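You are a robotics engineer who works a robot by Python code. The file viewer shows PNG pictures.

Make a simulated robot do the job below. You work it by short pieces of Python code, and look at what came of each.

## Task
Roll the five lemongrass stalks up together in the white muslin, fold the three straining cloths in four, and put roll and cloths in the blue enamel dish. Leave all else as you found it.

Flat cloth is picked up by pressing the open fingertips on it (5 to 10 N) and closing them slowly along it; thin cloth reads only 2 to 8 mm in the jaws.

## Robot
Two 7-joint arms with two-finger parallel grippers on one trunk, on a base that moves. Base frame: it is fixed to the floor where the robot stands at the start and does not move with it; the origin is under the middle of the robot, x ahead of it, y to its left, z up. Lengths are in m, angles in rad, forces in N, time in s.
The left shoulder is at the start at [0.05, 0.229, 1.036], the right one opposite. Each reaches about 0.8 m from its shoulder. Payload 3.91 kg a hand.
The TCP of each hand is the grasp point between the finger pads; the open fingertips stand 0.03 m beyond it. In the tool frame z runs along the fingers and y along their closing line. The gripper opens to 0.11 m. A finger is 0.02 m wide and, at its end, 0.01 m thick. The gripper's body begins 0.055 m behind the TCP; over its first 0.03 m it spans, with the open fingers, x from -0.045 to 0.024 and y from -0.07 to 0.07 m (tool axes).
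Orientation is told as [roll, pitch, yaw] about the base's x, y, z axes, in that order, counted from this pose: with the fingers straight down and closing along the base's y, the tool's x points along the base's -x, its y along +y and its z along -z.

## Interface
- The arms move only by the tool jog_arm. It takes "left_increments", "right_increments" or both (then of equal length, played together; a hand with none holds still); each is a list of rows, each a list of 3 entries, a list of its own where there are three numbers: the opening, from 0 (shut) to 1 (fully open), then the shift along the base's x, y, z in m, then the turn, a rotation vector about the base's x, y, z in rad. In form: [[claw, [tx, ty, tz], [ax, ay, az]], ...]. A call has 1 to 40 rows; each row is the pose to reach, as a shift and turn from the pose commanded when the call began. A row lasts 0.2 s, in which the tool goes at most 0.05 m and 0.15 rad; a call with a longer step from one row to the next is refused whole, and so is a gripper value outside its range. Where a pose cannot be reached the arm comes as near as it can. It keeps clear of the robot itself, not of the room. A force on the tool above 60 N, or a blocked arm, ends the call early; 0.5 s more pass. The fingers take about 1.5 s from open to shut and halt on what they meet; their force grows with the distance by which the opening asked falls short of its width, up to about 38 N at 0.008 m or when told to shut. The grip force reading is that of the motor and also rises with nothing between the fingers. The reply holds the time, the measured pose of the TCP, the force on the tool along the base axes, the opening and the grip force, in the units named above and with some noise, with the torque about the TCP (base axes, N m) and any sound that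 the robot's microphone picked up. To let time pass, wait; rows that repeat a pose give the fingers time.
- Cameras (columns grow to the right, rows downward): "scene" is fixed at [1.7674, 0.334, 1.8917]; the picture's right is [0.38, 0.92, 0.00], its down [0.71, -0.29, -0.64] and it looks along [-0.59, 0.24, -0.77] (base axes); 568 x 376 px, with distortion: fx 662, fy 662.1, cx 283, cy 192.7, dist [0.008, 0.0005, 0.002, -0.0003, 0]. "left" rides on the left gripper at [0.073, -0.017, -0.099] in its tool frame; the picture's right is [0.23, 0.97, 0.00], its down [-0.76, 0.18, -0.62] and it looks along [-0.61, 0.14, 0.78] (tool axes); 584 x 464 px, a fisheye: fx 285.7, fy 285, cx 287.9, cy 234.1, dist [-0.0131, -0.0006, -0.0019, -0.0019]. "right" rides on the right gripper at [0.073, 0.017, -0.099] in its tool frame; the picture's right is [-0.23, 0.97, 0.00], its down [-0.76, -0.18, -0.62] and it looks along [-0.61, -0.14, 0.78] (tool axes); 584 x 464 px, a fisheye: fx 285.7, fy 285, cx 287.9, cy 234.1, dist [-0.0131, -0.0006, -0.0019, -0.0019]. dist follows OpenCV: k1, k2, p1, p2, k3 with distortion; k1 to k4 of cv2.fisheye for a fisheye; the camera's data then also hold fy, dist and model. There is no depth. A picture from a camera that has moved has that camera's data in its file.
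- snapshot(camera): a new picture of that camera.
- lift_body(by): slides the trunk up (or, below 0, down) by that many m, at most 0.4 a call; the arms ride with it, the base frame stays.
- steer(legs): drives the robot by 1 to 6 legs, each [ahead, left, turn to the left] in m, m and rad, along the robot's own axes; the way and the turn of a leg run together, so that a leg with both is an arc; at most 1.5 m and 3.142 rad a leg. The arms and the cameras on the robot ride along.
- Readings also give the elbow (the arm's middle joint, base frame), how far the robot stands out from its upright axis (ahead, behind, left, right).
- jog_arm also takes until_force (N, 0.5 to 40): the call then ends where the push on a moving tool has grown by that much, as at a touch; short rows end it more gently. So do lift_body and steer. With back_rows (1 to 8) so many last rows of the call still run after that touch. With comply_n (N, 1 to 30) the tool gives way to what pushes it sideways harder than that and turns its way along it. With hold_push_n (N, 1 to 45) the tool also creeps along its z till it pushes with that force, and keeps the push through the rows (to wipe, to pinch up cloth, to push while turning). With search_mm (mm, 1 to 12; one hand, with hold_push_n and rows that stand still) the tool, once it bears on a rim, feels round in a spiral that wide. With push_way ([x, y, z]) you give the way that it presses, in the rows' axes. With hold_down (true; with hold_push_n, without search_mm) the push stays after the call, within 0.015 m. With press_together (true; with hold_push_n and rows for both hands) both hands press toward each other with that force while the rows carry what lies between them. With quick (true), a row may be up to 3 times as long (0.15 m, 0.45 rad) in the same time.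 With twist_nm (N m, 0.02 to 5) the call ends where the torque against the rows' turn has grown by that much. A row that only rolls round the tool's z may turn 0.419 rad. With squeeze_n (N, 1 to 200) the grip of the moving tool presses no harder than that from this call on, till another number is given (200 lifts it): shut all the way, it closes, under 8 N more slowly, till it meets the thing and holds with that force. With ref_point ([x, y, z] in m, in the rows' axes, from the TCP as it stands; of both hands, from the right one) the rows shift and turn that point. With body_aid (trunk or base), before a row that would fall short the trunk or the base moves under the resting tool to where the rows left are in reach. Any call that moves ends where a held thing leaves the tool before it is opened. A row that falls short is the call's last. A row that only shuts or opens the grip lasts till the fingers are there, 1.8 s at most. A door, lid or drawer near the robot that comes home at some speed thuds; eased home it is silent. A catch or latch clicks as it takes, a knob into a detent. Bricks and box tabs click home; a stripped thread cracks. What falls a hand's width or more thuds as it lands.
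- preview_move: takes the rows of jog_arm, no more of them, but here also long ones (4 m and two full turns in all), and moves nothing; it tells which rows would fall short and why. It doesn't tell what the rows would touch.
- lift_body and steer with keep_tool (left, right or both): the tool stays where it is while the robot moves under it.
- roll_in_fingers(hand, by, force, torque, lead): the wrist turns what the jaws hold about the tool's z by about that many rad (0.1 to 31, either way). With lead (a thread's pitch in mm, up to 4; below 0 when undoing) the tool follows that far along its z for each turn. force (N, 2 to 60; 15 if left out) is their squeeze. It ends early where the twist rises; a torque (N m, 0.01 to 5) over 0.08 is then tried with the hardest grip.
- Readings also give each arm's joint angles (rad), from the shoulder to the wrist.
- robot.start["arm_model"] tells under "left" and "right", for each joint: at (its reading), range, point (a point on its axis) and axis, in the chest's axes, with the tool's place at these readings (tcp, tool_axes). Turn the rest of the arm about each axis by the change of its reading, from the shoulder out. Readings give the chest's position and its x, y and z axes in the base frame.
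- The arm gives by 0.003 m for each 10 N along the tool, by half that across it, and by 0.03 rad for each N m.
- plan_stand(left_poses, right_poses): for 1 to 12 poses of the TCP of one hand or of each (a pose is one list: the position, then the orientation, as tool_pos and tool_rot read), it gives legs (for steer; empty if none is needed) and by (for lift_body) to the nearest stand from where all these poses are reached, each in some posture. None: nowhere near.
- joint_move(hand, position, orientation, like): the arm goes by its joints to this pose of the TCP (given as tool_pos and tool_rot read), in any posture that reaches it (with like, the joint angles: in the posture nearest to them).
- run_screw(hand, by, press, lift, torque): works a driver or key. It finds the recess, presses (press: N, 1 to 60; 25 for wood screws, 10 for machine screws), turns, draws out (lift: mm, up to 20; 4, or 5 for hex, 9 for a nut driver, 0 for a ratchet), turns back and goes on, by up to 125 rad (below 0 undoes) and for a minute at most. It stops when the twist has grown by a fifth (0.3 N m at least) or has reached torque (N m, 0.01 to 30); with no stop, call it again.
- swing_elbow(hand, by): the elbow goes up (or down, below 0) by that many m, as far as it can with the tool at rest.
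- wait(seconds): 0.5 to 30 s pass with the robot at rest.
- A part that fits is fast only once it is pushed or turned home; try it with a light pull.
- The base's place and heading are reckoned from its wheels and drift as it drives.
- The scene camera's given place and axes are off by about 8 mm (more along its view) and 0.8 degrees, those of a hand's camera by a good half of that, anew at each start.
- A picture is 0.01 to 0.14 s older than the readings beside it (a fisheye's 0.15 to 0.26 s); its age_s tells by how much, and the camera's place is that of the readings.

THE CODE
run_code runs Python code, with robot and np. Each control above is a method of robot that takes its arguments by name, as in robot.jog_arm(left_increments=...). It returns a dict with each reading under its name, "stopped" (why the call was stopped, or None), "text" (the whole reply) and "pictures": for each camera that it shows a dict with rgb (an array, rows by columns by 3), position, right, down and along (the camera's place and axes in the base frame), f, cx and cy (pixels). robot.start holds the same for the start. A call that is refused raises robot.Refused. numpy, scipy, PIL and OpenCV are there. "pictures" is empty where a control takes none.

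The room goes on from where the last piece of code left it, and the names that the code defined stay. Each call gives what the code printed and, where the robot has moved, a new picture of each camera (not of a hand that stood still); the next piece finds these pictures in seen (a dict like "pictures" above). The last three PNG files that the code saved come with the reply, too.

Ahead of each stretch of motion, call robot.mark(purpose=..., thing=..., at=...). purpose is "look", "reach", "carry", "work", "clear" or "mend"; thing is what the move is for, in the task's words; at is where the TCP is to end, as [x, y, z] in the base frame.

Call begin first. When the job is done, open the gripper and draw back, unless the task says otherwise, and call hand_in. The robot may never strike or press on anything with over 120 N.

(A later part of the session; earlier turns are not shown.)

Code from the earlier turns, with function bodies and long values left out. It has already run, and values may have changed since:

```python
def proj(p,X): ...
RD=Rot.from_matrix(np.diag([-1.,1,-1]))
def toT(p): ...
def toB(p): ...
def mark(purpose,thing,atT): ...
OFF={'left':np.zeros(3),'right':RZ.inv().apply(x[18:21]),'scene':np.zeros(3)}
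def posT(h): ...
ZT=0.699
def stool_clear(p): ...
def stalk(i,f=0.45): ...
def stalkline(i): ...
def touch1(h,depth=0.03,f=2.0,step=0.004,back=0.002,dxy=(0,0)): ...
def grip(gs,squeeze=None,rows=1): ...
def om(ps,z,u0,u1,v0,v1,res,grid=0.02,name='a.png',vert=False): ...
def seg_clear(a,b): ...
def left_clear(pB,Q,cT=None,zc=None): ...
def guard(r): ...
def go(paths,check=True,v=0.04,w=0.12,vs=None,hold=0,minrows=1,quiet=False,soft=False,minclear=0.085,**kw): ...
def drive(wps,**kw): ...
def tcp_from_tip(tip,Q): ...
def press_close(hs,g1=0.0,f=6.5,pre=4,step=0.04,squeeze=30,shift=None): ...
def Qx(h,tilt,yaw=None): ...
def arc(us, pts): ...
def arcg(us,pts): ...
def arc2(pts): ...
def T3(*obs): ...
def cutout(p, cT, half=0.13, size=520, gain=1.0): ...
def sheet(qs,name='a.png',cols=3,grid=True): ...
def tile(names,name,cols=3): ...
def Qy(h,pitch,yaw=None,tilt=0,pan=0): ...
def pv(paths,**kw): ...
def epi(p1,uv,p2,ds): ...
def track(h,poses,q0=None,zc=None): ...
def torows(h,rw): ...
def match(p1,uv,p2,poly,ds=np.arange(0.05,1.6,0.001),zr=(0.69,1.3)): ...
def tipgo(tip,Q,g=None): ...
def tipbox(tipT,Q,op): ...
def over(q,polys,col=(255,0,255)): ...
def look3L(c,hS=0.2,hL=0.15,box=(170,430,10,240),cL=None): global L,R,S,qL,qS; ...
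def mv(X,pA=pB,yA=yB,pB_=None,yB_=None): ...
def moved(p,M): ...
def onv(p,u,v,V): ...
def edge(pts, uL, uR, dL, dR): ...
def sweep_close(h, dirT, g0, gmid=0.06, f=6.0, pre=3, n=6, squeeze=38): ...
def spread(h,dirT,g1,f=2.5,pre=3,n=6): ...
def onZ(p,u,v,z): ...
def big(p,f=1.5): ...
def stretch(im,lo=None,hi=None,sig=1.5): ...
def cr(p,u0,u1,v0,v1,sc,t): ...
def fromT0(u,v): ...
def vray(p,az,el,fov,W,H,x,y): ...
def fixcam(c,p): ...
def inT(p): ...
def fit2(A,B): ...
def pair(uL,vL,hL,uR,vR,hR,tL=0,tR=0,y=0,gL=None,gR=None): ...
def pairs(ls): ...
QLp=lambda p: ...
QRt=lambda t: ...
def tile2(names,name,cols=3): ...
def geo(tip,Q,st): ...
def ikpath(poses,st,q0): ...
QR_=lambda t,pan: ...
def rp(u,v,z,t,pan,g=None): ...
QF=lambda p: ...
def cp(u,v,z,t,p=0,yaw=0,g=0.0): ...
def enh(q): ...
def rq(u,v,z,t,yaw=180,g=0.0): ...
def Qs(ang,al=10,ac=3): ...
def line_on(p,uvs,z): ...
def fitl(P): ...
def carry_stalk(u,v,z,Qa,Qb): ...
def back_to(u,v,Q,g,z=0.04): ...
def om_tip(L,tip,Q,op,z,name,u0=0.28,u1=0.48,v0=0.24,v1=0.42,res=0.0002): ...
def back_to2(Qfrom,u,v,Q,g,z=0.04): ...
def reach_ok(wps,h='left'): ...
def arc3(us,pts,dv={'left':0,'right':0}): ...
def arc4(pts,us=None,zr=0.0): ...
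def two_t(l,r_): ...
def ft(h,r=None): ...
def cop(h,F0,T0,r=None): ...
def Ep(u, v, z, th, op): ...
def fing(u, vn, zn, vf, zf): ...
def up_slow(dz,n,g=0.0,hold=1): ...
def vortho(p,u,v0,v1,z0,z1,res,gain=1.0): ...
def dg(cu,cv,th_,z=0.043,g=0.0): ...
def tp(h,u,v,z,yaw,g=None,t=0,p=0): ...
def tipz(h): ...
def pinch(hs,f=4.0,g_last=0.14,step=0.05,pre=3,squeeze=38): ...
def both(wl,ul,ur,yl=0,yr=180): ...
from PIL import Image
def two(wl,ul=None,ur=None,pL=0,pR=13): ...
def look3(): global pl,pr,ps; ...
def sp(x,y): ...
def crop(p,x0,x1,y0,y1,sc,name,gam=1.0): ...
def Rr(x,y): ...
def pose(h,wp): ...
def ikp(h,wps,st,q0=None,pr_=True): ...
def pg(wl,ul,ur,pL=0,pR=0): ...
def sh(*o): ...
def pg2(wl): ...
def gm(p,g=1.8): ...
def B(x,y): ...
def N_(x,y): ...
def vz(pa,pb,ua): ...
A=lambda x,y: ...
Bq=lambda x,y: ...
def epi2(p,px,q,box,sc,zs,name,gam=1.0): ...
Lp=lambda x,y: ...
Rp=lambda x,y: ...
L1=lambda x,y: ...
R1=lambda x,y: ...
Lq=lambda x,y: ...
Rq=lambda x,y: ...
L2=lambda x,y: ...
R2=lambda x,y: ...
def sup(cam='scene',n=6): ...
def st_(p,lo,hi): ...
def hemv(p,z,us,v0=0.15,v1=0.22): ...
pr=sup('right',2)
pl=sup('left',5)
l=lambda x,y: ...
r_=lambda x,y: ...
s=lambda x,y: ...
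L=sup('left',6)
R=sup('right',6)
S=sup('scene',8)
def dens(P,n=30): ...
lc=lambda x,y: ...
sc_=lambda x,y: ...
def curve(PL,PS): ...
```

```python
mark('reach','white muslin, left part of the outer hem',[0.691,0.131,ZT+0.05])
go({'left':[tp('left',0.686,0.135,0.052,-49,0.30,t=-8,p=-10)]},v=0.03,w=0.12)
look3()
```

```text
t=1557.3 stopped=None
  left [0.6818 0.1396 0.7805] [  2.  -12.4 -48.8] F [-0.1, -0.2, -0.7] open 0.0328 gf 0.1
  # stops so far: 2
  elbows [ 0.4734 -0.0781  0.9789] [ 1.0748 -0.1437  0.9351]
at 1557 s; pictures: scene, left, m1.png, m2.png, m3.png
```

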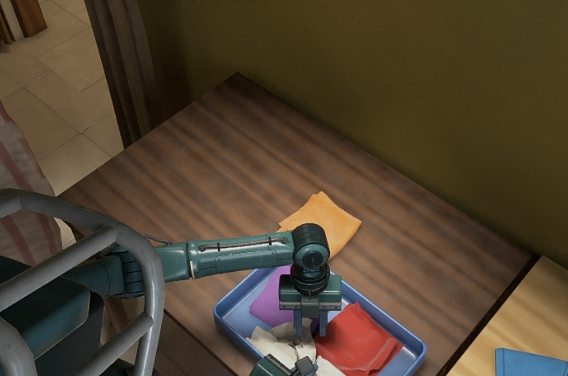

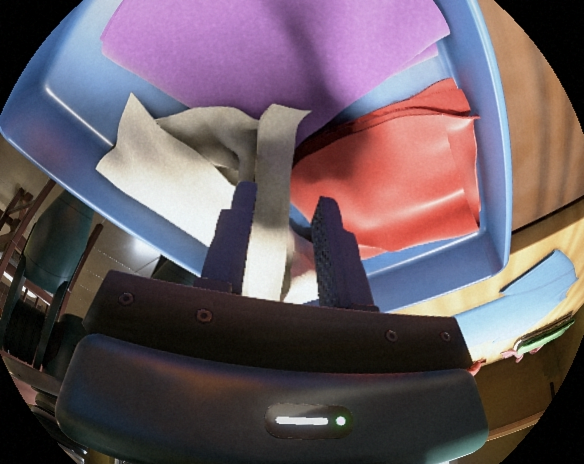

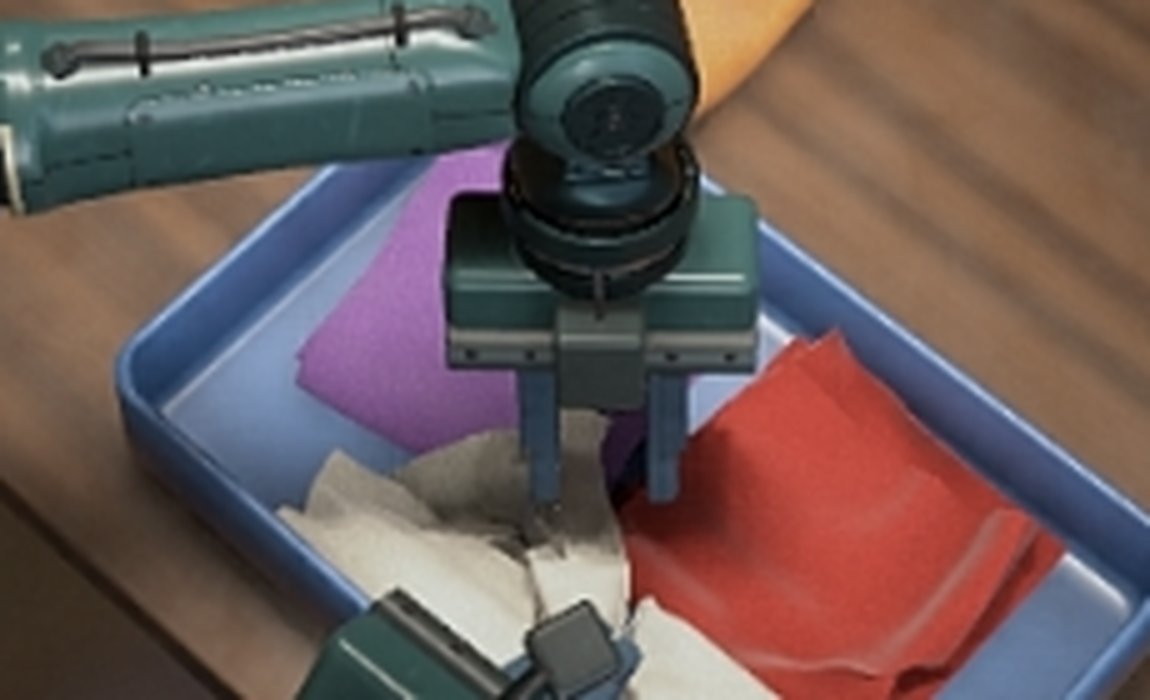

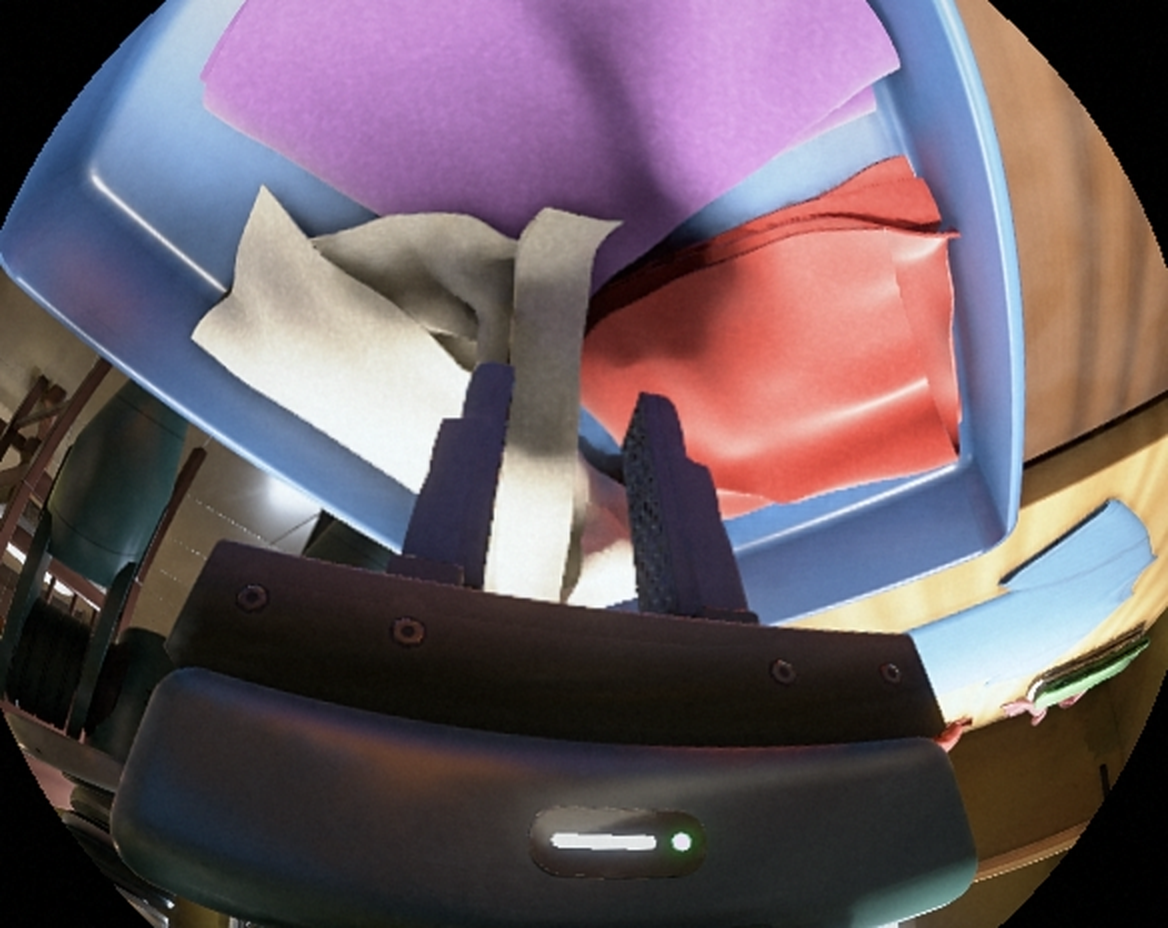

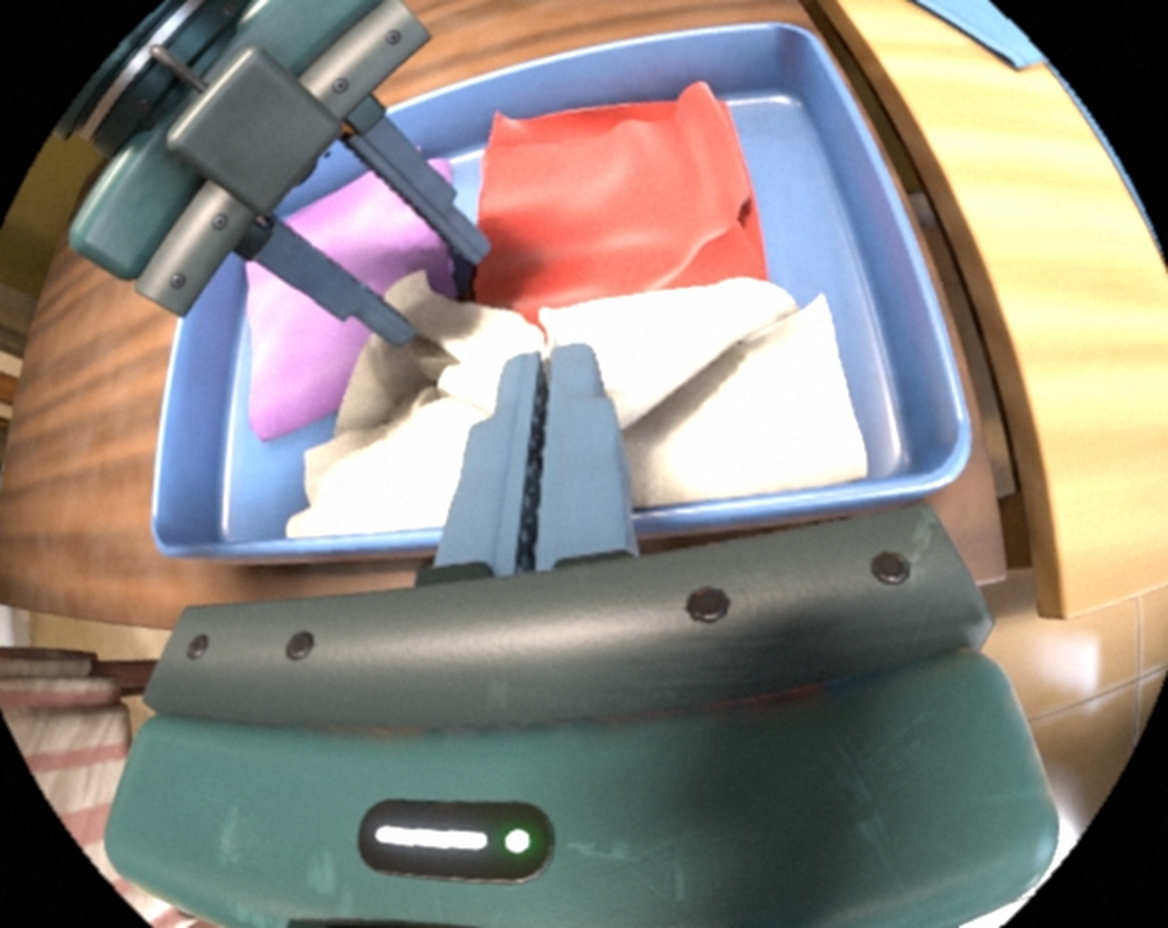

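```python
L0=L
Lc=lambda x,y:(L0,(110+x/5)-0.4,(50+y/5)-0.4)
print('corner',sh(Lc(885,600),l(622,221)),sh(s(612,425),l(622,221)))
print('crease corner',sh(Lc(820,528),l(545,208)))
print('inner',sh(Lc(735,535),l(518,240)))
def curve2(PL,PS,fa,fb):
    D=dens(PS)
    for a in PL:
        best=min(((np.max(T3(fa(*a),fb(*b))[1]),tuple(b)) for b in D))
        X,e=T3(fa(*a),fb(*best[1])); print(a,np.round(best[1]),X[:2],round(X[2]-ZT,4),round(best[0],4))
print('hem');curve2([(810,605),(760,645),(700,705),(640,770),(560,860)],[(622,221),(595,260),(587,310),(582,380),(578,460),(572,540),(562,600)],Lc,l)
print('crease');curve2([(690,575),(620,630),(560,690),(500,745),(410,855)],[(518,240),(513,300),(510,360),(503,450),(487,590)],Lc,l)
print('fingertips (near inner, far inner)',sh(l(514,367),s(557,505)),sh(l(642,393),s(650,500)))
print(sh(s(545,505),r_(405,340)),sh(s(663,502),r_(482,255)))
print(OFF)
```

```text
corner (array([0.6639, 0.1703]), 0.0133, array([0.0001, 0.0001])) (array([0.6654, 0.1713]), 0.0126, array([0.0017, 0.0017]))
crease corner (array([0.6462, 0.1571]), 0.0199, array([0.0003, 0.0003]))
inner (array([0.6498, 0.1449]), 0.0204, array([0.0008, 0.0008]))
hem
(810, 605) [600. 252.] [0.6702 0.1587] 0.0108 0.0001
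(760, 645) [591. 287.] [0.675  0.1517] 0.0176 0.0
(700, 705) [585. 333.] [0.6834 0.1437] 0.0257 0.0
(640, 770) [582. 383.] [0.6929 0.1357] 0.034 0.0001
(560, 860) [579. 449.] [0.7067 0.1246] 0.0451 0.0001
crease
(690, 575) [515. 278.] [0.6567 0.1387] 0.0244 0.0
(620, 630) [512. 326.] [0.6672 0.1292] 0.0282 0.0001
(560, 690) [509. 372.] [0.6763 0.1213] 0.0348 0.0
(500, 745) [506. 414.] [0.6853 0.1129] 0.0403 0.0002
(410, 855) [498. 492.] [0.6972 0.1013] 0.057 0.0002
fingertips (near inner, far inner) (array([0.6792, 0.1231]), 0.0314, array([0.0021, 0.0021])) (array([0.7062, 0.1489]), 0.035, array([0.0003, 0.0003]))
(array([0.6883, 0.1052]), 0.0665, array([0.0026, 0.0026])) (array([0.7112, 0.1462]), 0.0469, array([0.0032, 0.0032]))
{'left': array([0., 0., 0.]), 'right': array([ 0.0048, -0.002 , -0.0018]), 'scene': array([0., 0., 0.])}
at 1557 s; pictures: none, as the robot has not moved
```

```python
from PIL import ImageDraw
def tipquads(u,v,z,yaw,g,t=0,p=0,h='left'):
    Q=Qy(h,p,yaw,tilt=t); tip=toB(np.array([u,v,ZT+z])+OFF[h])
    return tip,Q
```

```text
at 1557 s; pictures: none, as the robot has not moved
```

```python
def fq(h,u,v,z,yaw,g,t=0,p=0):
    M=(Qy(h,p,yaw,tilt=t)*RD).as_matrix(); tip=np.array(toB(np.array([u,v,ZT+z])+OFF[h]))
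    o=g*0.11/2; out=[]
    for sg in (-1,1):
        out.append(np.array([tip+M[:,0]*a+M[:,1]*sg*(o+b) for a,b in [(-.01,0),(.01,0),(.01,.01),(-.01,.01)]]))
    return out
def ovl(p,sets,name,box=None,sc=3,gam=1.0):
    x0,x1,y0,y1=box or (0,p['rgb'].shape[1],0,p['rgb'].shape[0])
    im=Image.fromarray(gm(p,gam)['rgb'][y0:y1,x0:x1]).resize(((x1-x0)*sc,(y1-y0)*sc),Image.BICUBIC); d=ImageDraw.Draw(im)
    for qs,c in sets:
        for q in qs:
            P=(proj(p,q)-[x0,y0]+0.5)*sc; d.line([tuple(x) for x in P]+[tuple(P[0])],fill=c,width=2)
    im.save(name)
ovl(pl,[(fq('left',0.686,0.135,0.052,-49,0.30,-8,-10),'lime'),(fq('left',0.673,0.1385,0.021,-49,0.30,-8,-10),'yellow')],'a.png',(140,400,60,280),4)
```

```text
at 1557 s; pictures: a.png
```

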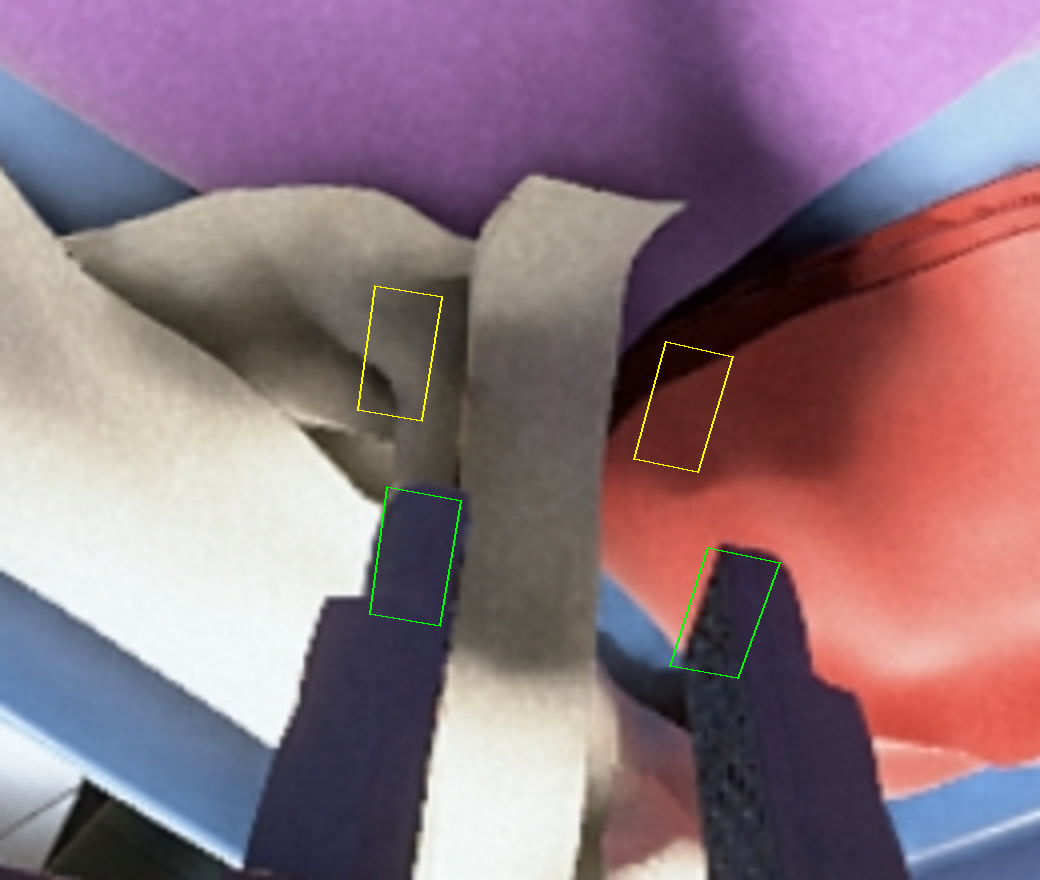

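```python
mark('reach','white muslin, left part of the outer hem',[0.674,0.137,ZT+0.023])
go({'left':[tp('left',0.673,0.138,0.038,-49,0.30,t=-8,p=-10),tp('left',0.674,0.137,0.023,-49,0.30,t=-8,p=-10)]},v=0.015,w=0.12)
look3()
crop(pl,170,400,100,280,5,'a.png')
crop(pr,130,330,90,240,5,'b.png',2.0)
```

```text
t=1558.5 stopped=None
  left [0.6687 0.1399 0.7508] [  2.5 -12.4 -48.4] F [-0.2, 0.0, -0.8] open 0.0328 gf 0.1
  # stops so far: 2
  elbows [ 0.4707 -0.0848  0.972 ] [ 1.0748 -0.1437  0.9351]
at 1559 s; pictures: scene, left, m3.png, a.png, b.png
```

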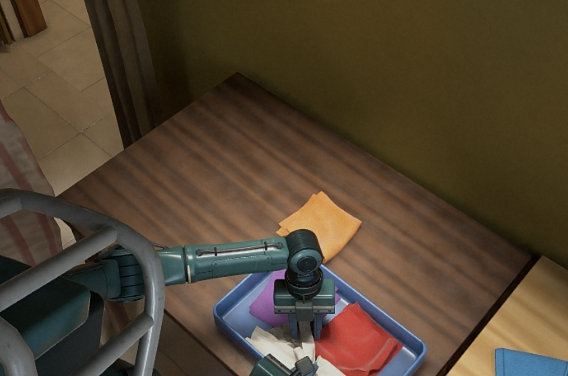

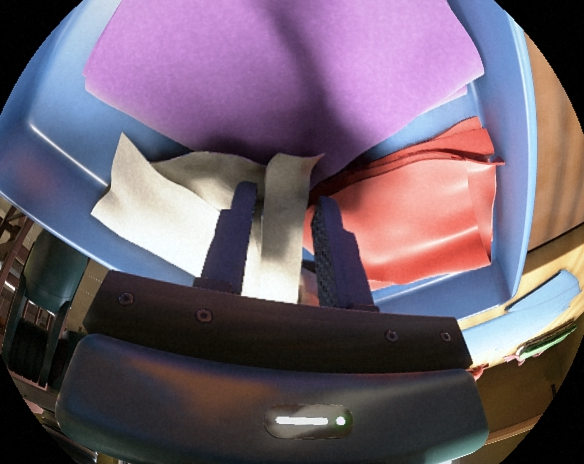

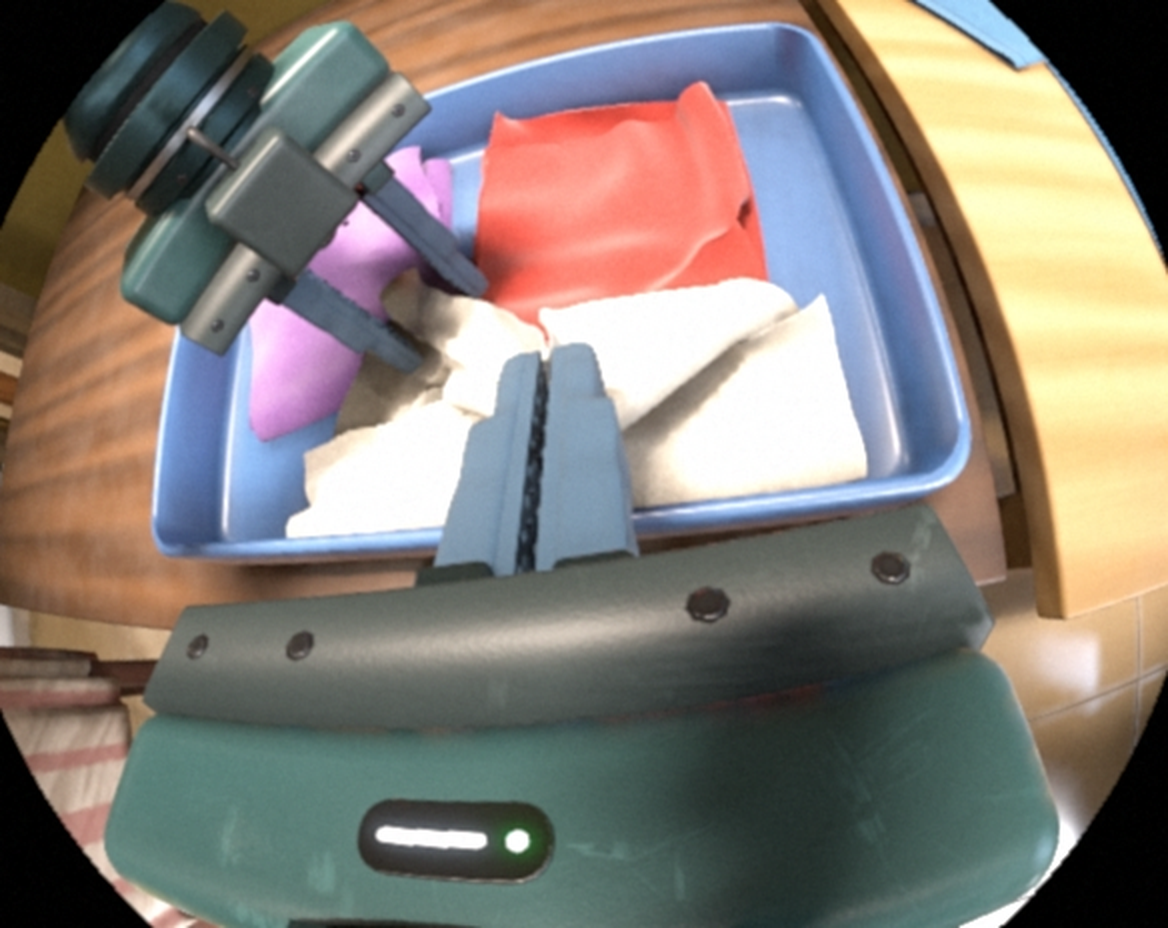

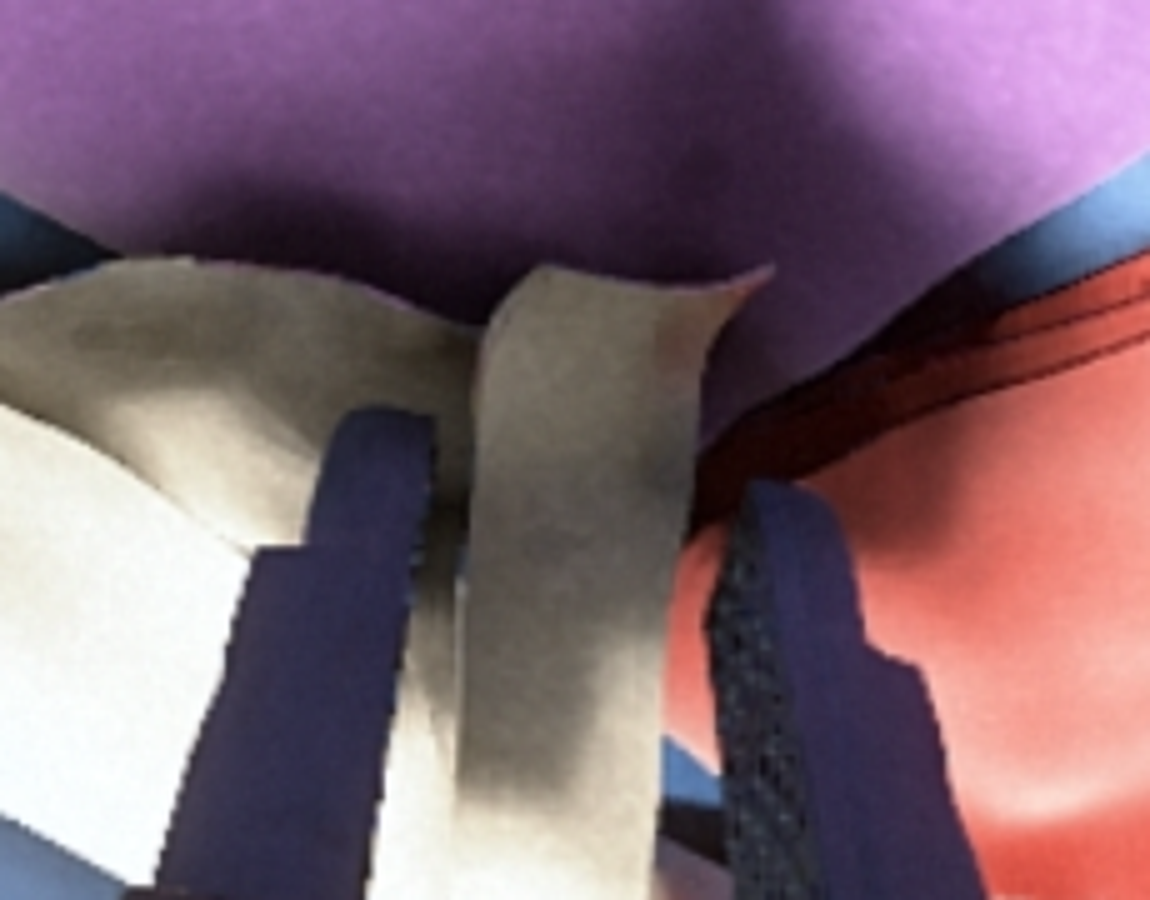

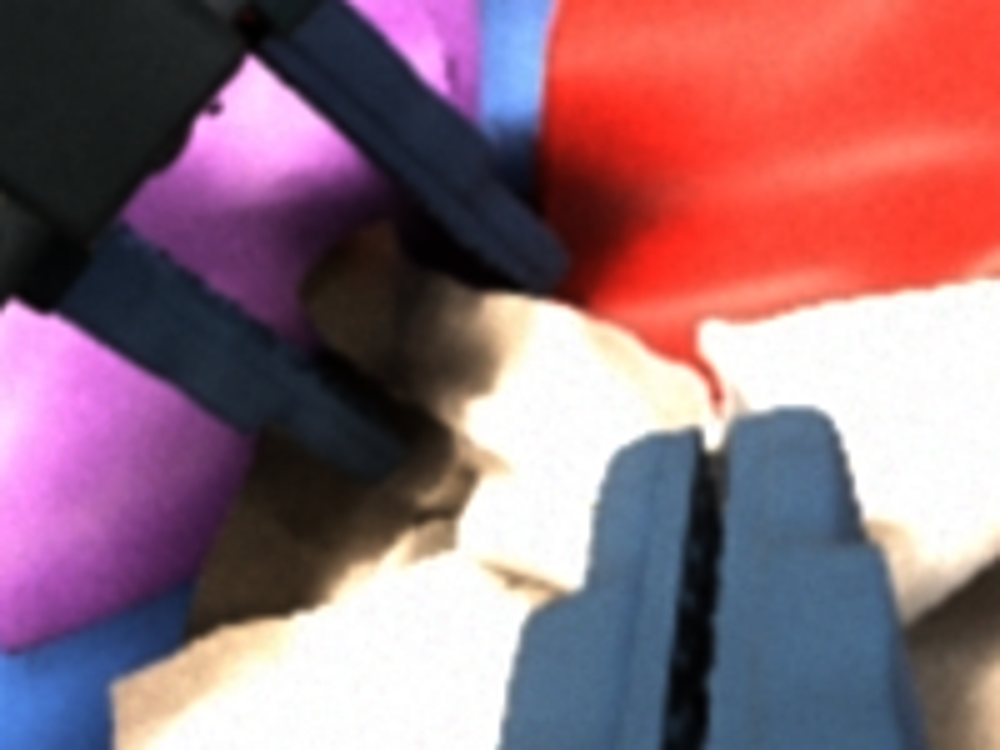

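```python
ln=lambda x,y:(pl,170+x/5-0.4,100+y/5-0.4)
print('corner',sh(Lc(885,600),ln(772,266)),sh(Lc(820,528),ln(543,265)))
print('hem');curve2([(810,605),(760,645),(700,705),(640,770)],[(772,266),(710,340),(697,440),(685,560),(665,680),(660,800),(652,895)],Lc,ln)
print('crease');curve2([(735,535),(690,575),(620,630),(560,690)],[(485,330),(472,430),(465,560),(457,700),(455,800),(448,895)],Lc,ln)
print('red top ply edge');curve2([(800,668),(860,690),(920,718)],[(680,560),(720,520),(800,478),(880,432),(980,390),(1150,335)],Lc,ln)
print([toT(x) for x in fq('left',0.674,0.137,0.023,-49,0.30,-8,-10)[0]],[toT(x) for x in fq('left',0.674,0.137,0.023,-49,0.30,-8,-10)[1]])
```

```text
corner (array([0.6604, 0.1702]), 0.0163, array([0.0007, 0.0007])) (array([0.6418, 0.1566]), 0.0259, array([0., 0.]))
hem
(810, 605) [708. 357.] [0.6673 0.1585] 0.014 0.0
(760, 645) [696. 452.] [0.6753 0.1517] 0.0173 0.0
(700, 705) [682. 580.] [0.6843 0.1436] 0.0249 0.0
(640, 770) [664. 712.] [0.6923 0.1357] 0.0346 0.0
crease
(735, 535) [482. 357.] [0.6482 0.1444] 0.0233 0.0001
(690, 575) [471. 447.] [0.654  0.1389] 0.0277 0.0
(620, 630) [464. 574.] [0.6647 0.1295] 0.0312 0.0001
(560, 690) [458. 691.] [0.6737 0.1217] 0.0372 0.0001
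red top ply edge
(800, 668) [957. 400.] [0.7483 0.1637] -0.0563 0.0
(860, 690) [980. 390.] [0.7171 0.1746] -0.02 0.0
(920, 718) [960. 398.] [0.6789 0.1803] 0.0238 0.0
[array([0.6682, 0.1187, 0.7235]), array([0.6553, 0.1333, 0.7192]), array([0.6478, 0.1266, 0.7188]), array([0.6608, 0.112 , 0.7232])] [array([0.6927, 0.1407, 0.7248]), array([0.6798, 0.1553, 0.7205]), array([0.6872, 0.162 , 0.7208]), array([0.7002, 0.1474, 0.7252])]
at 1559 s; pictures: none, as the robot has not moved
```

```python
mark('reach','white muslin, left part of the outer hem',[0.674,0.137,ZT+0.022])
go({'left':[tp('left',0.674,0.137,0.0215,-49,0.14,t=-8,p=-10)]},minrows=4,quiet=True)
grip({'left':0.0},squeeze=38)
look3()
crop(pl,170,400,100,280,5,'a.png')
```

```text
t=1564.8 stopped=None
  left [0.6681 0.1418 0.75  ] [  2.2 -13.  -48.3] F [0.1, -0.2, -0.7] open 0.0022 gf 6.9
  # stops so far: 2
at 1565 s; pictures: scene, left, m2.png, m3.png, a.png
```

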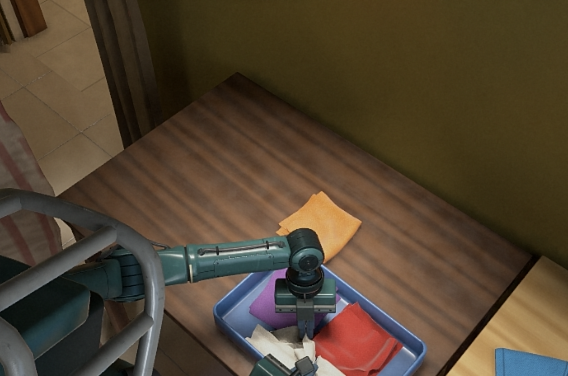

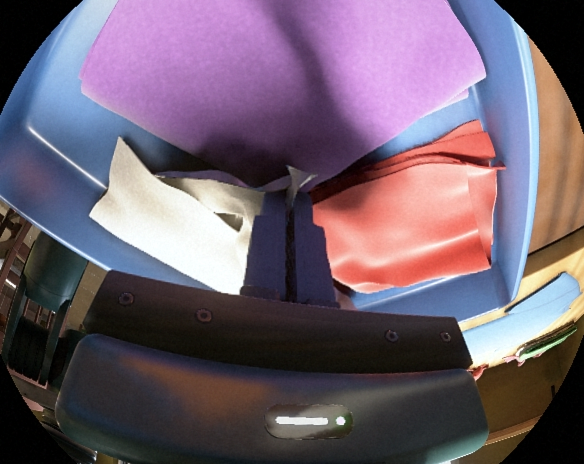

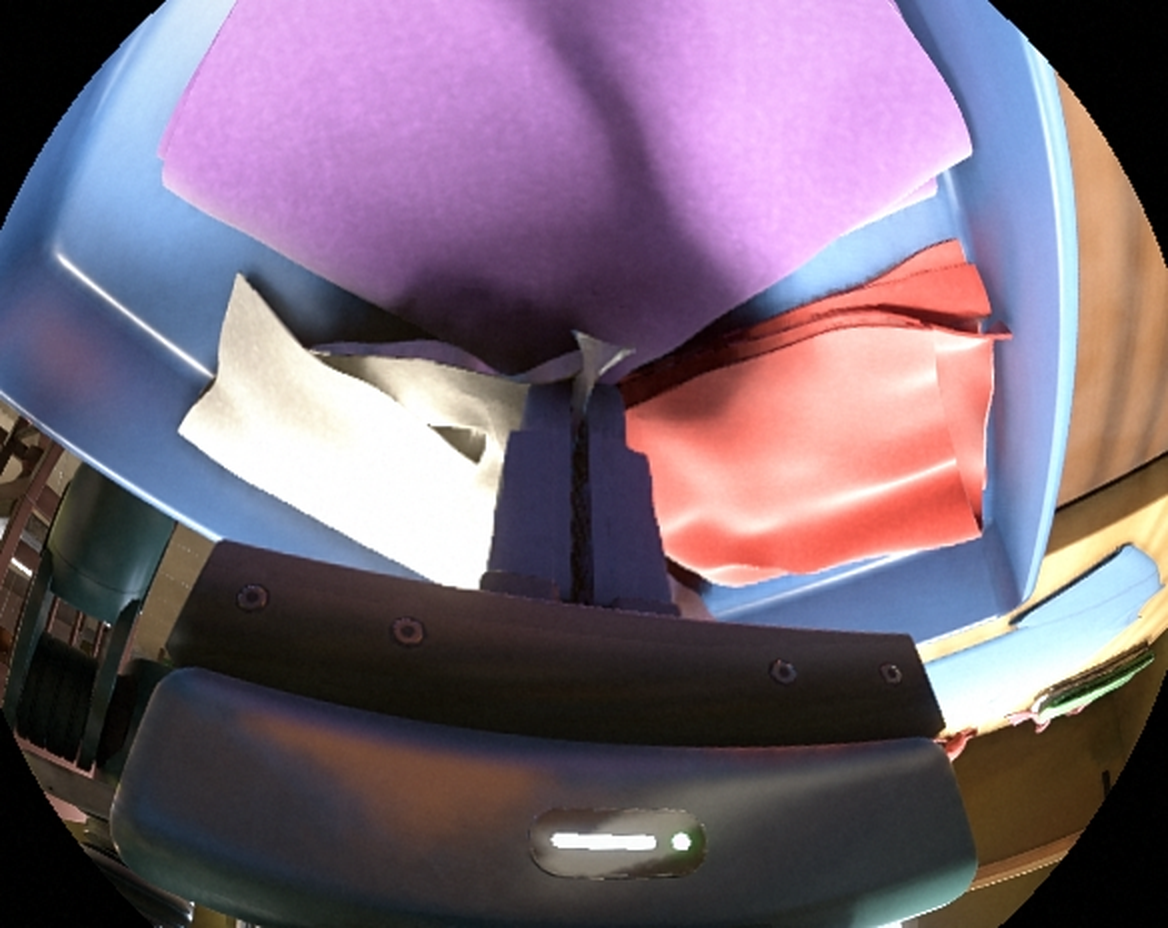

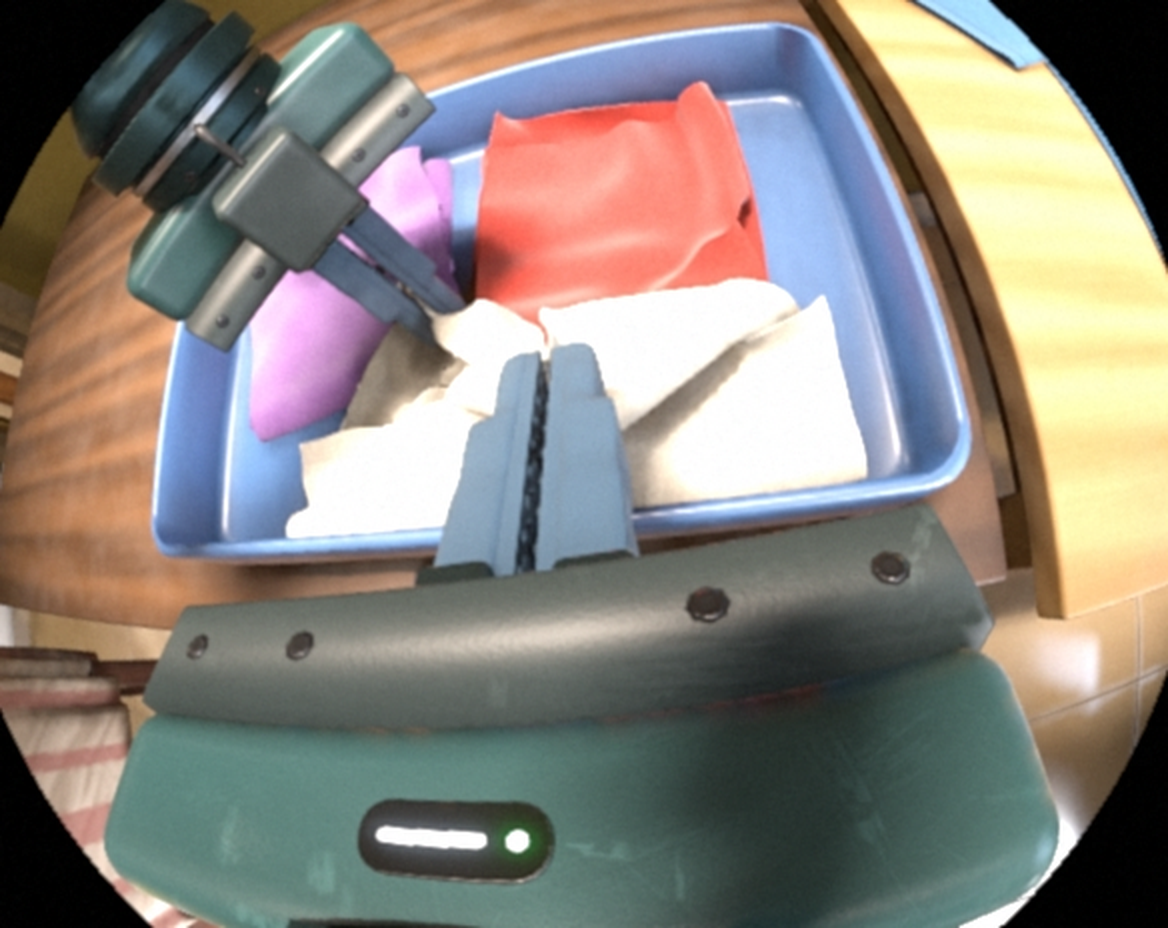

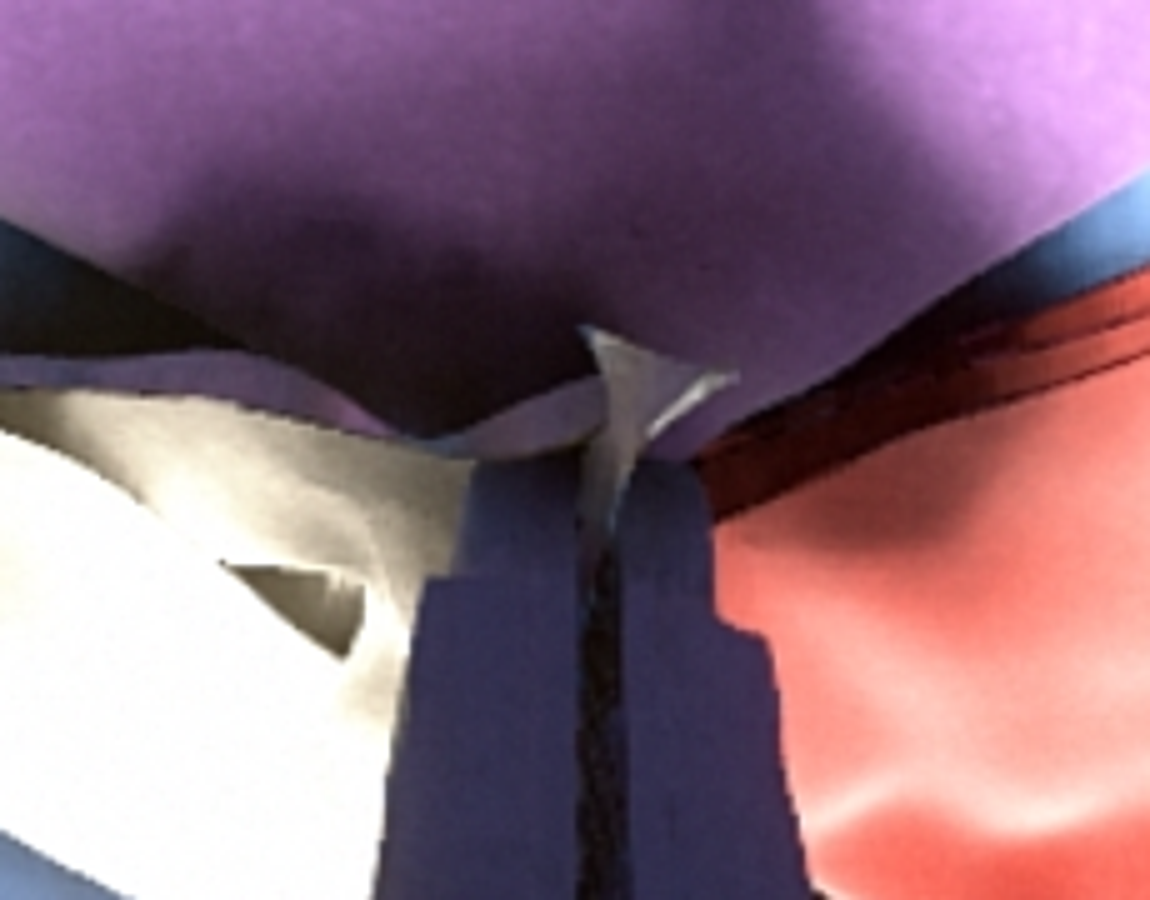

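```python
mark('work','white muslin, outer flap',[0.634,0.085,ZT+0.073])
go({'left':[tp('left',0.667,0.131,0.036,-42,0,t=-6,p=-10),tp('left',0.653,0.117,0.054,-26,0,t=0,p=-11),tp('left',0.641,0.100,0.068,-10,0,t=6,p=-12),tp('left',0.635,0.085,0.073,0,0,t=12,p=-12)]},v=0.015,w=0.12)
look3()
```

```text
t=1567.0 stopped=None
  left [0.6291 0.0793 0.8015] [ 12.3 -11.4  -2.4] F [0.0, 0.0, -0.9] open 0.0022 gf 6.4
  # stops so far: 2
  elbows [ 0.3872 -0.1749  0.9339] [ 1.0748 -0.1437  0.9351]
at 1567 s; pictures: scene, left, m1.png, m2.png, m3.png
```

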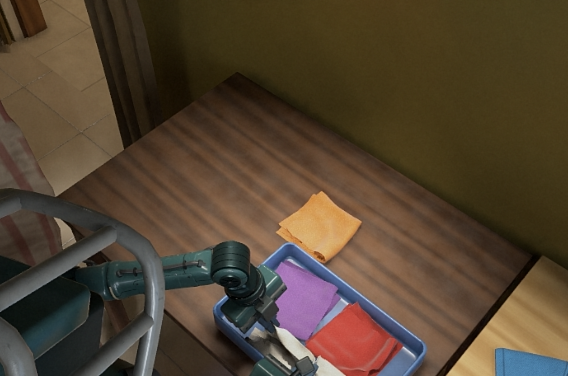

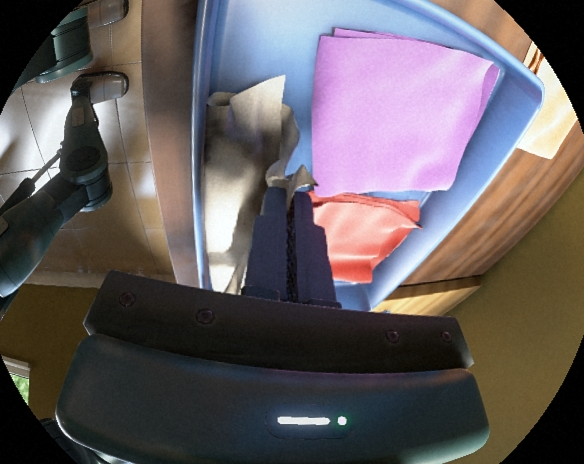

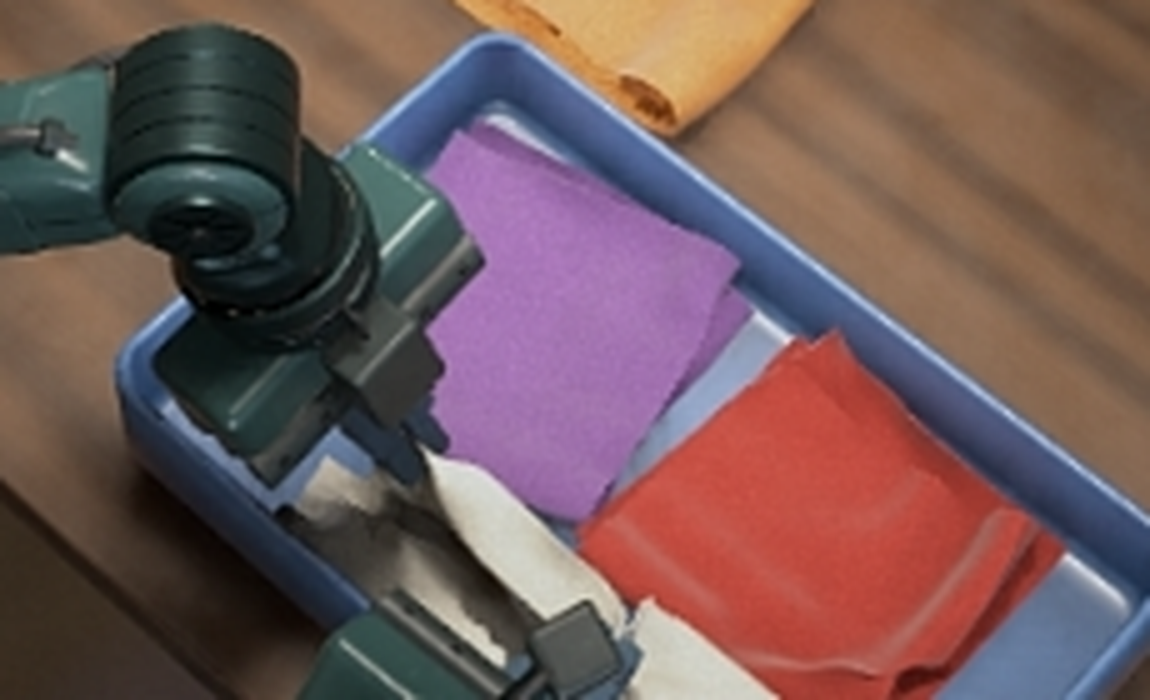

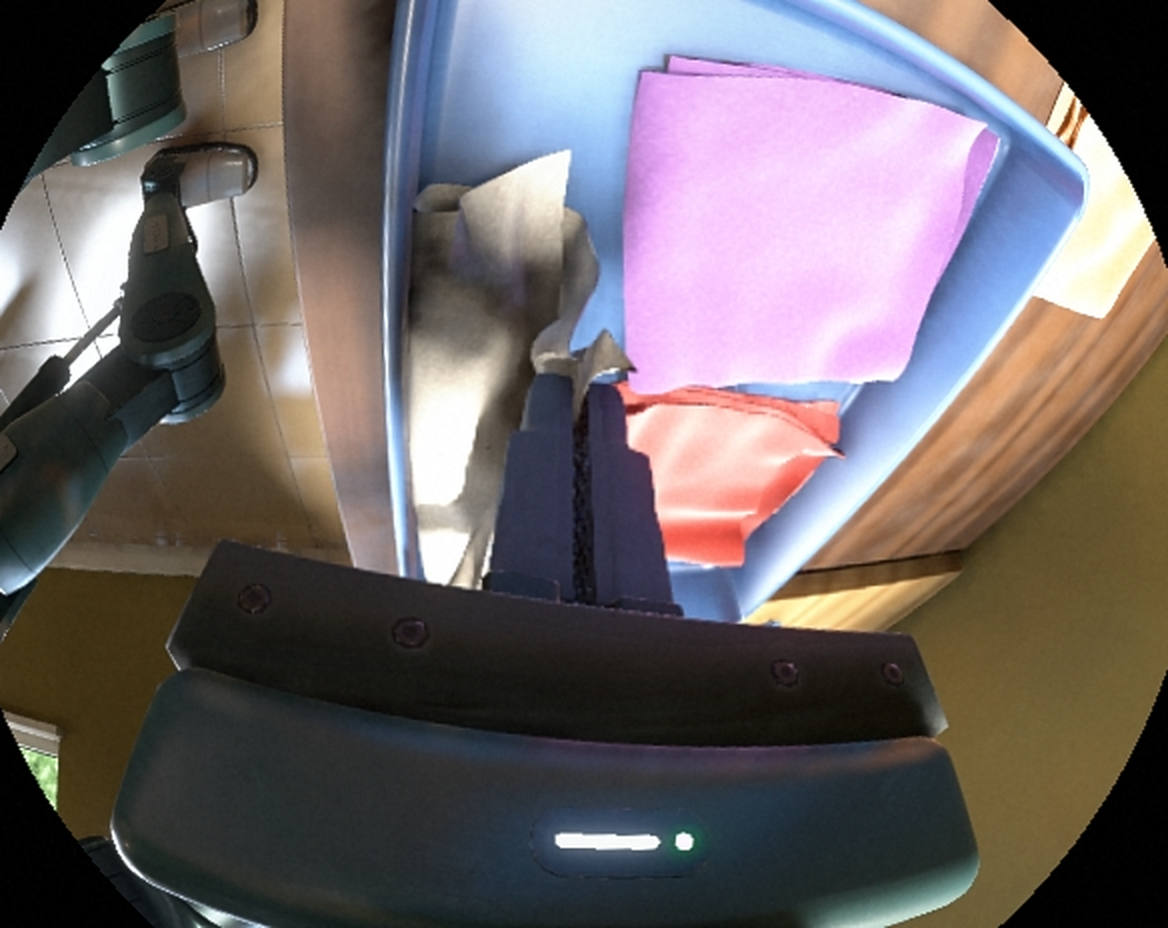

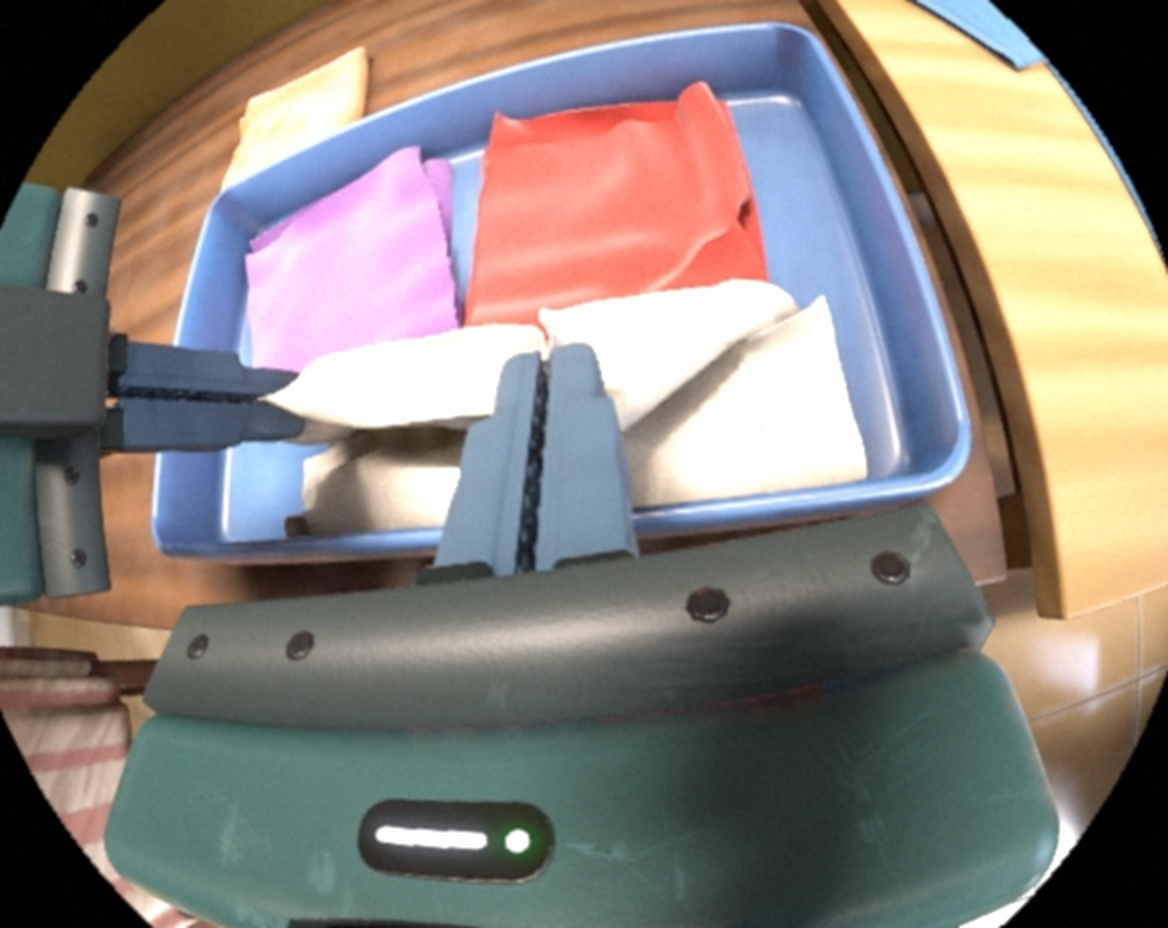

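```python
mark('work','white muslin, outer flap',[0.75,0.052,ZT+0.068])
go({'left':[tp('left',0.634,0.070,0.071,0,0,t=20,p=-12),tp('left',0.633,0.057,0.067,0,0,t=26,p=-12)],
    'right':[tp('right',0.750,0.058,0.081,270,0,t=52,p=6),tp('right',0.752,0.051,0.070,270,0,t=52,p=6)]},v=0.012,w=0.1)
look3()
```

```text
t=1568.4 stopped=None
  left [0.6273 0.0432 0.7915] [ 26.5 -10.6  -5.3] F [1.3, 1.4, -1.4] open 0.0022 gf 6.1
  right [0.7546 0.0272 0.7874] [ -6.2  51.9 -89.9] F [-1.1, -1.4, 1.0] open 0.002 gf 37.5
  # stops so far: 2
  elbows [ 0.3592 -0.2309  0.927 ] [ 1.0776 -0.1568  0.928 ]
at 1568 s; pictures: scene, right, left, m1.png, m2.png, m3.png
```

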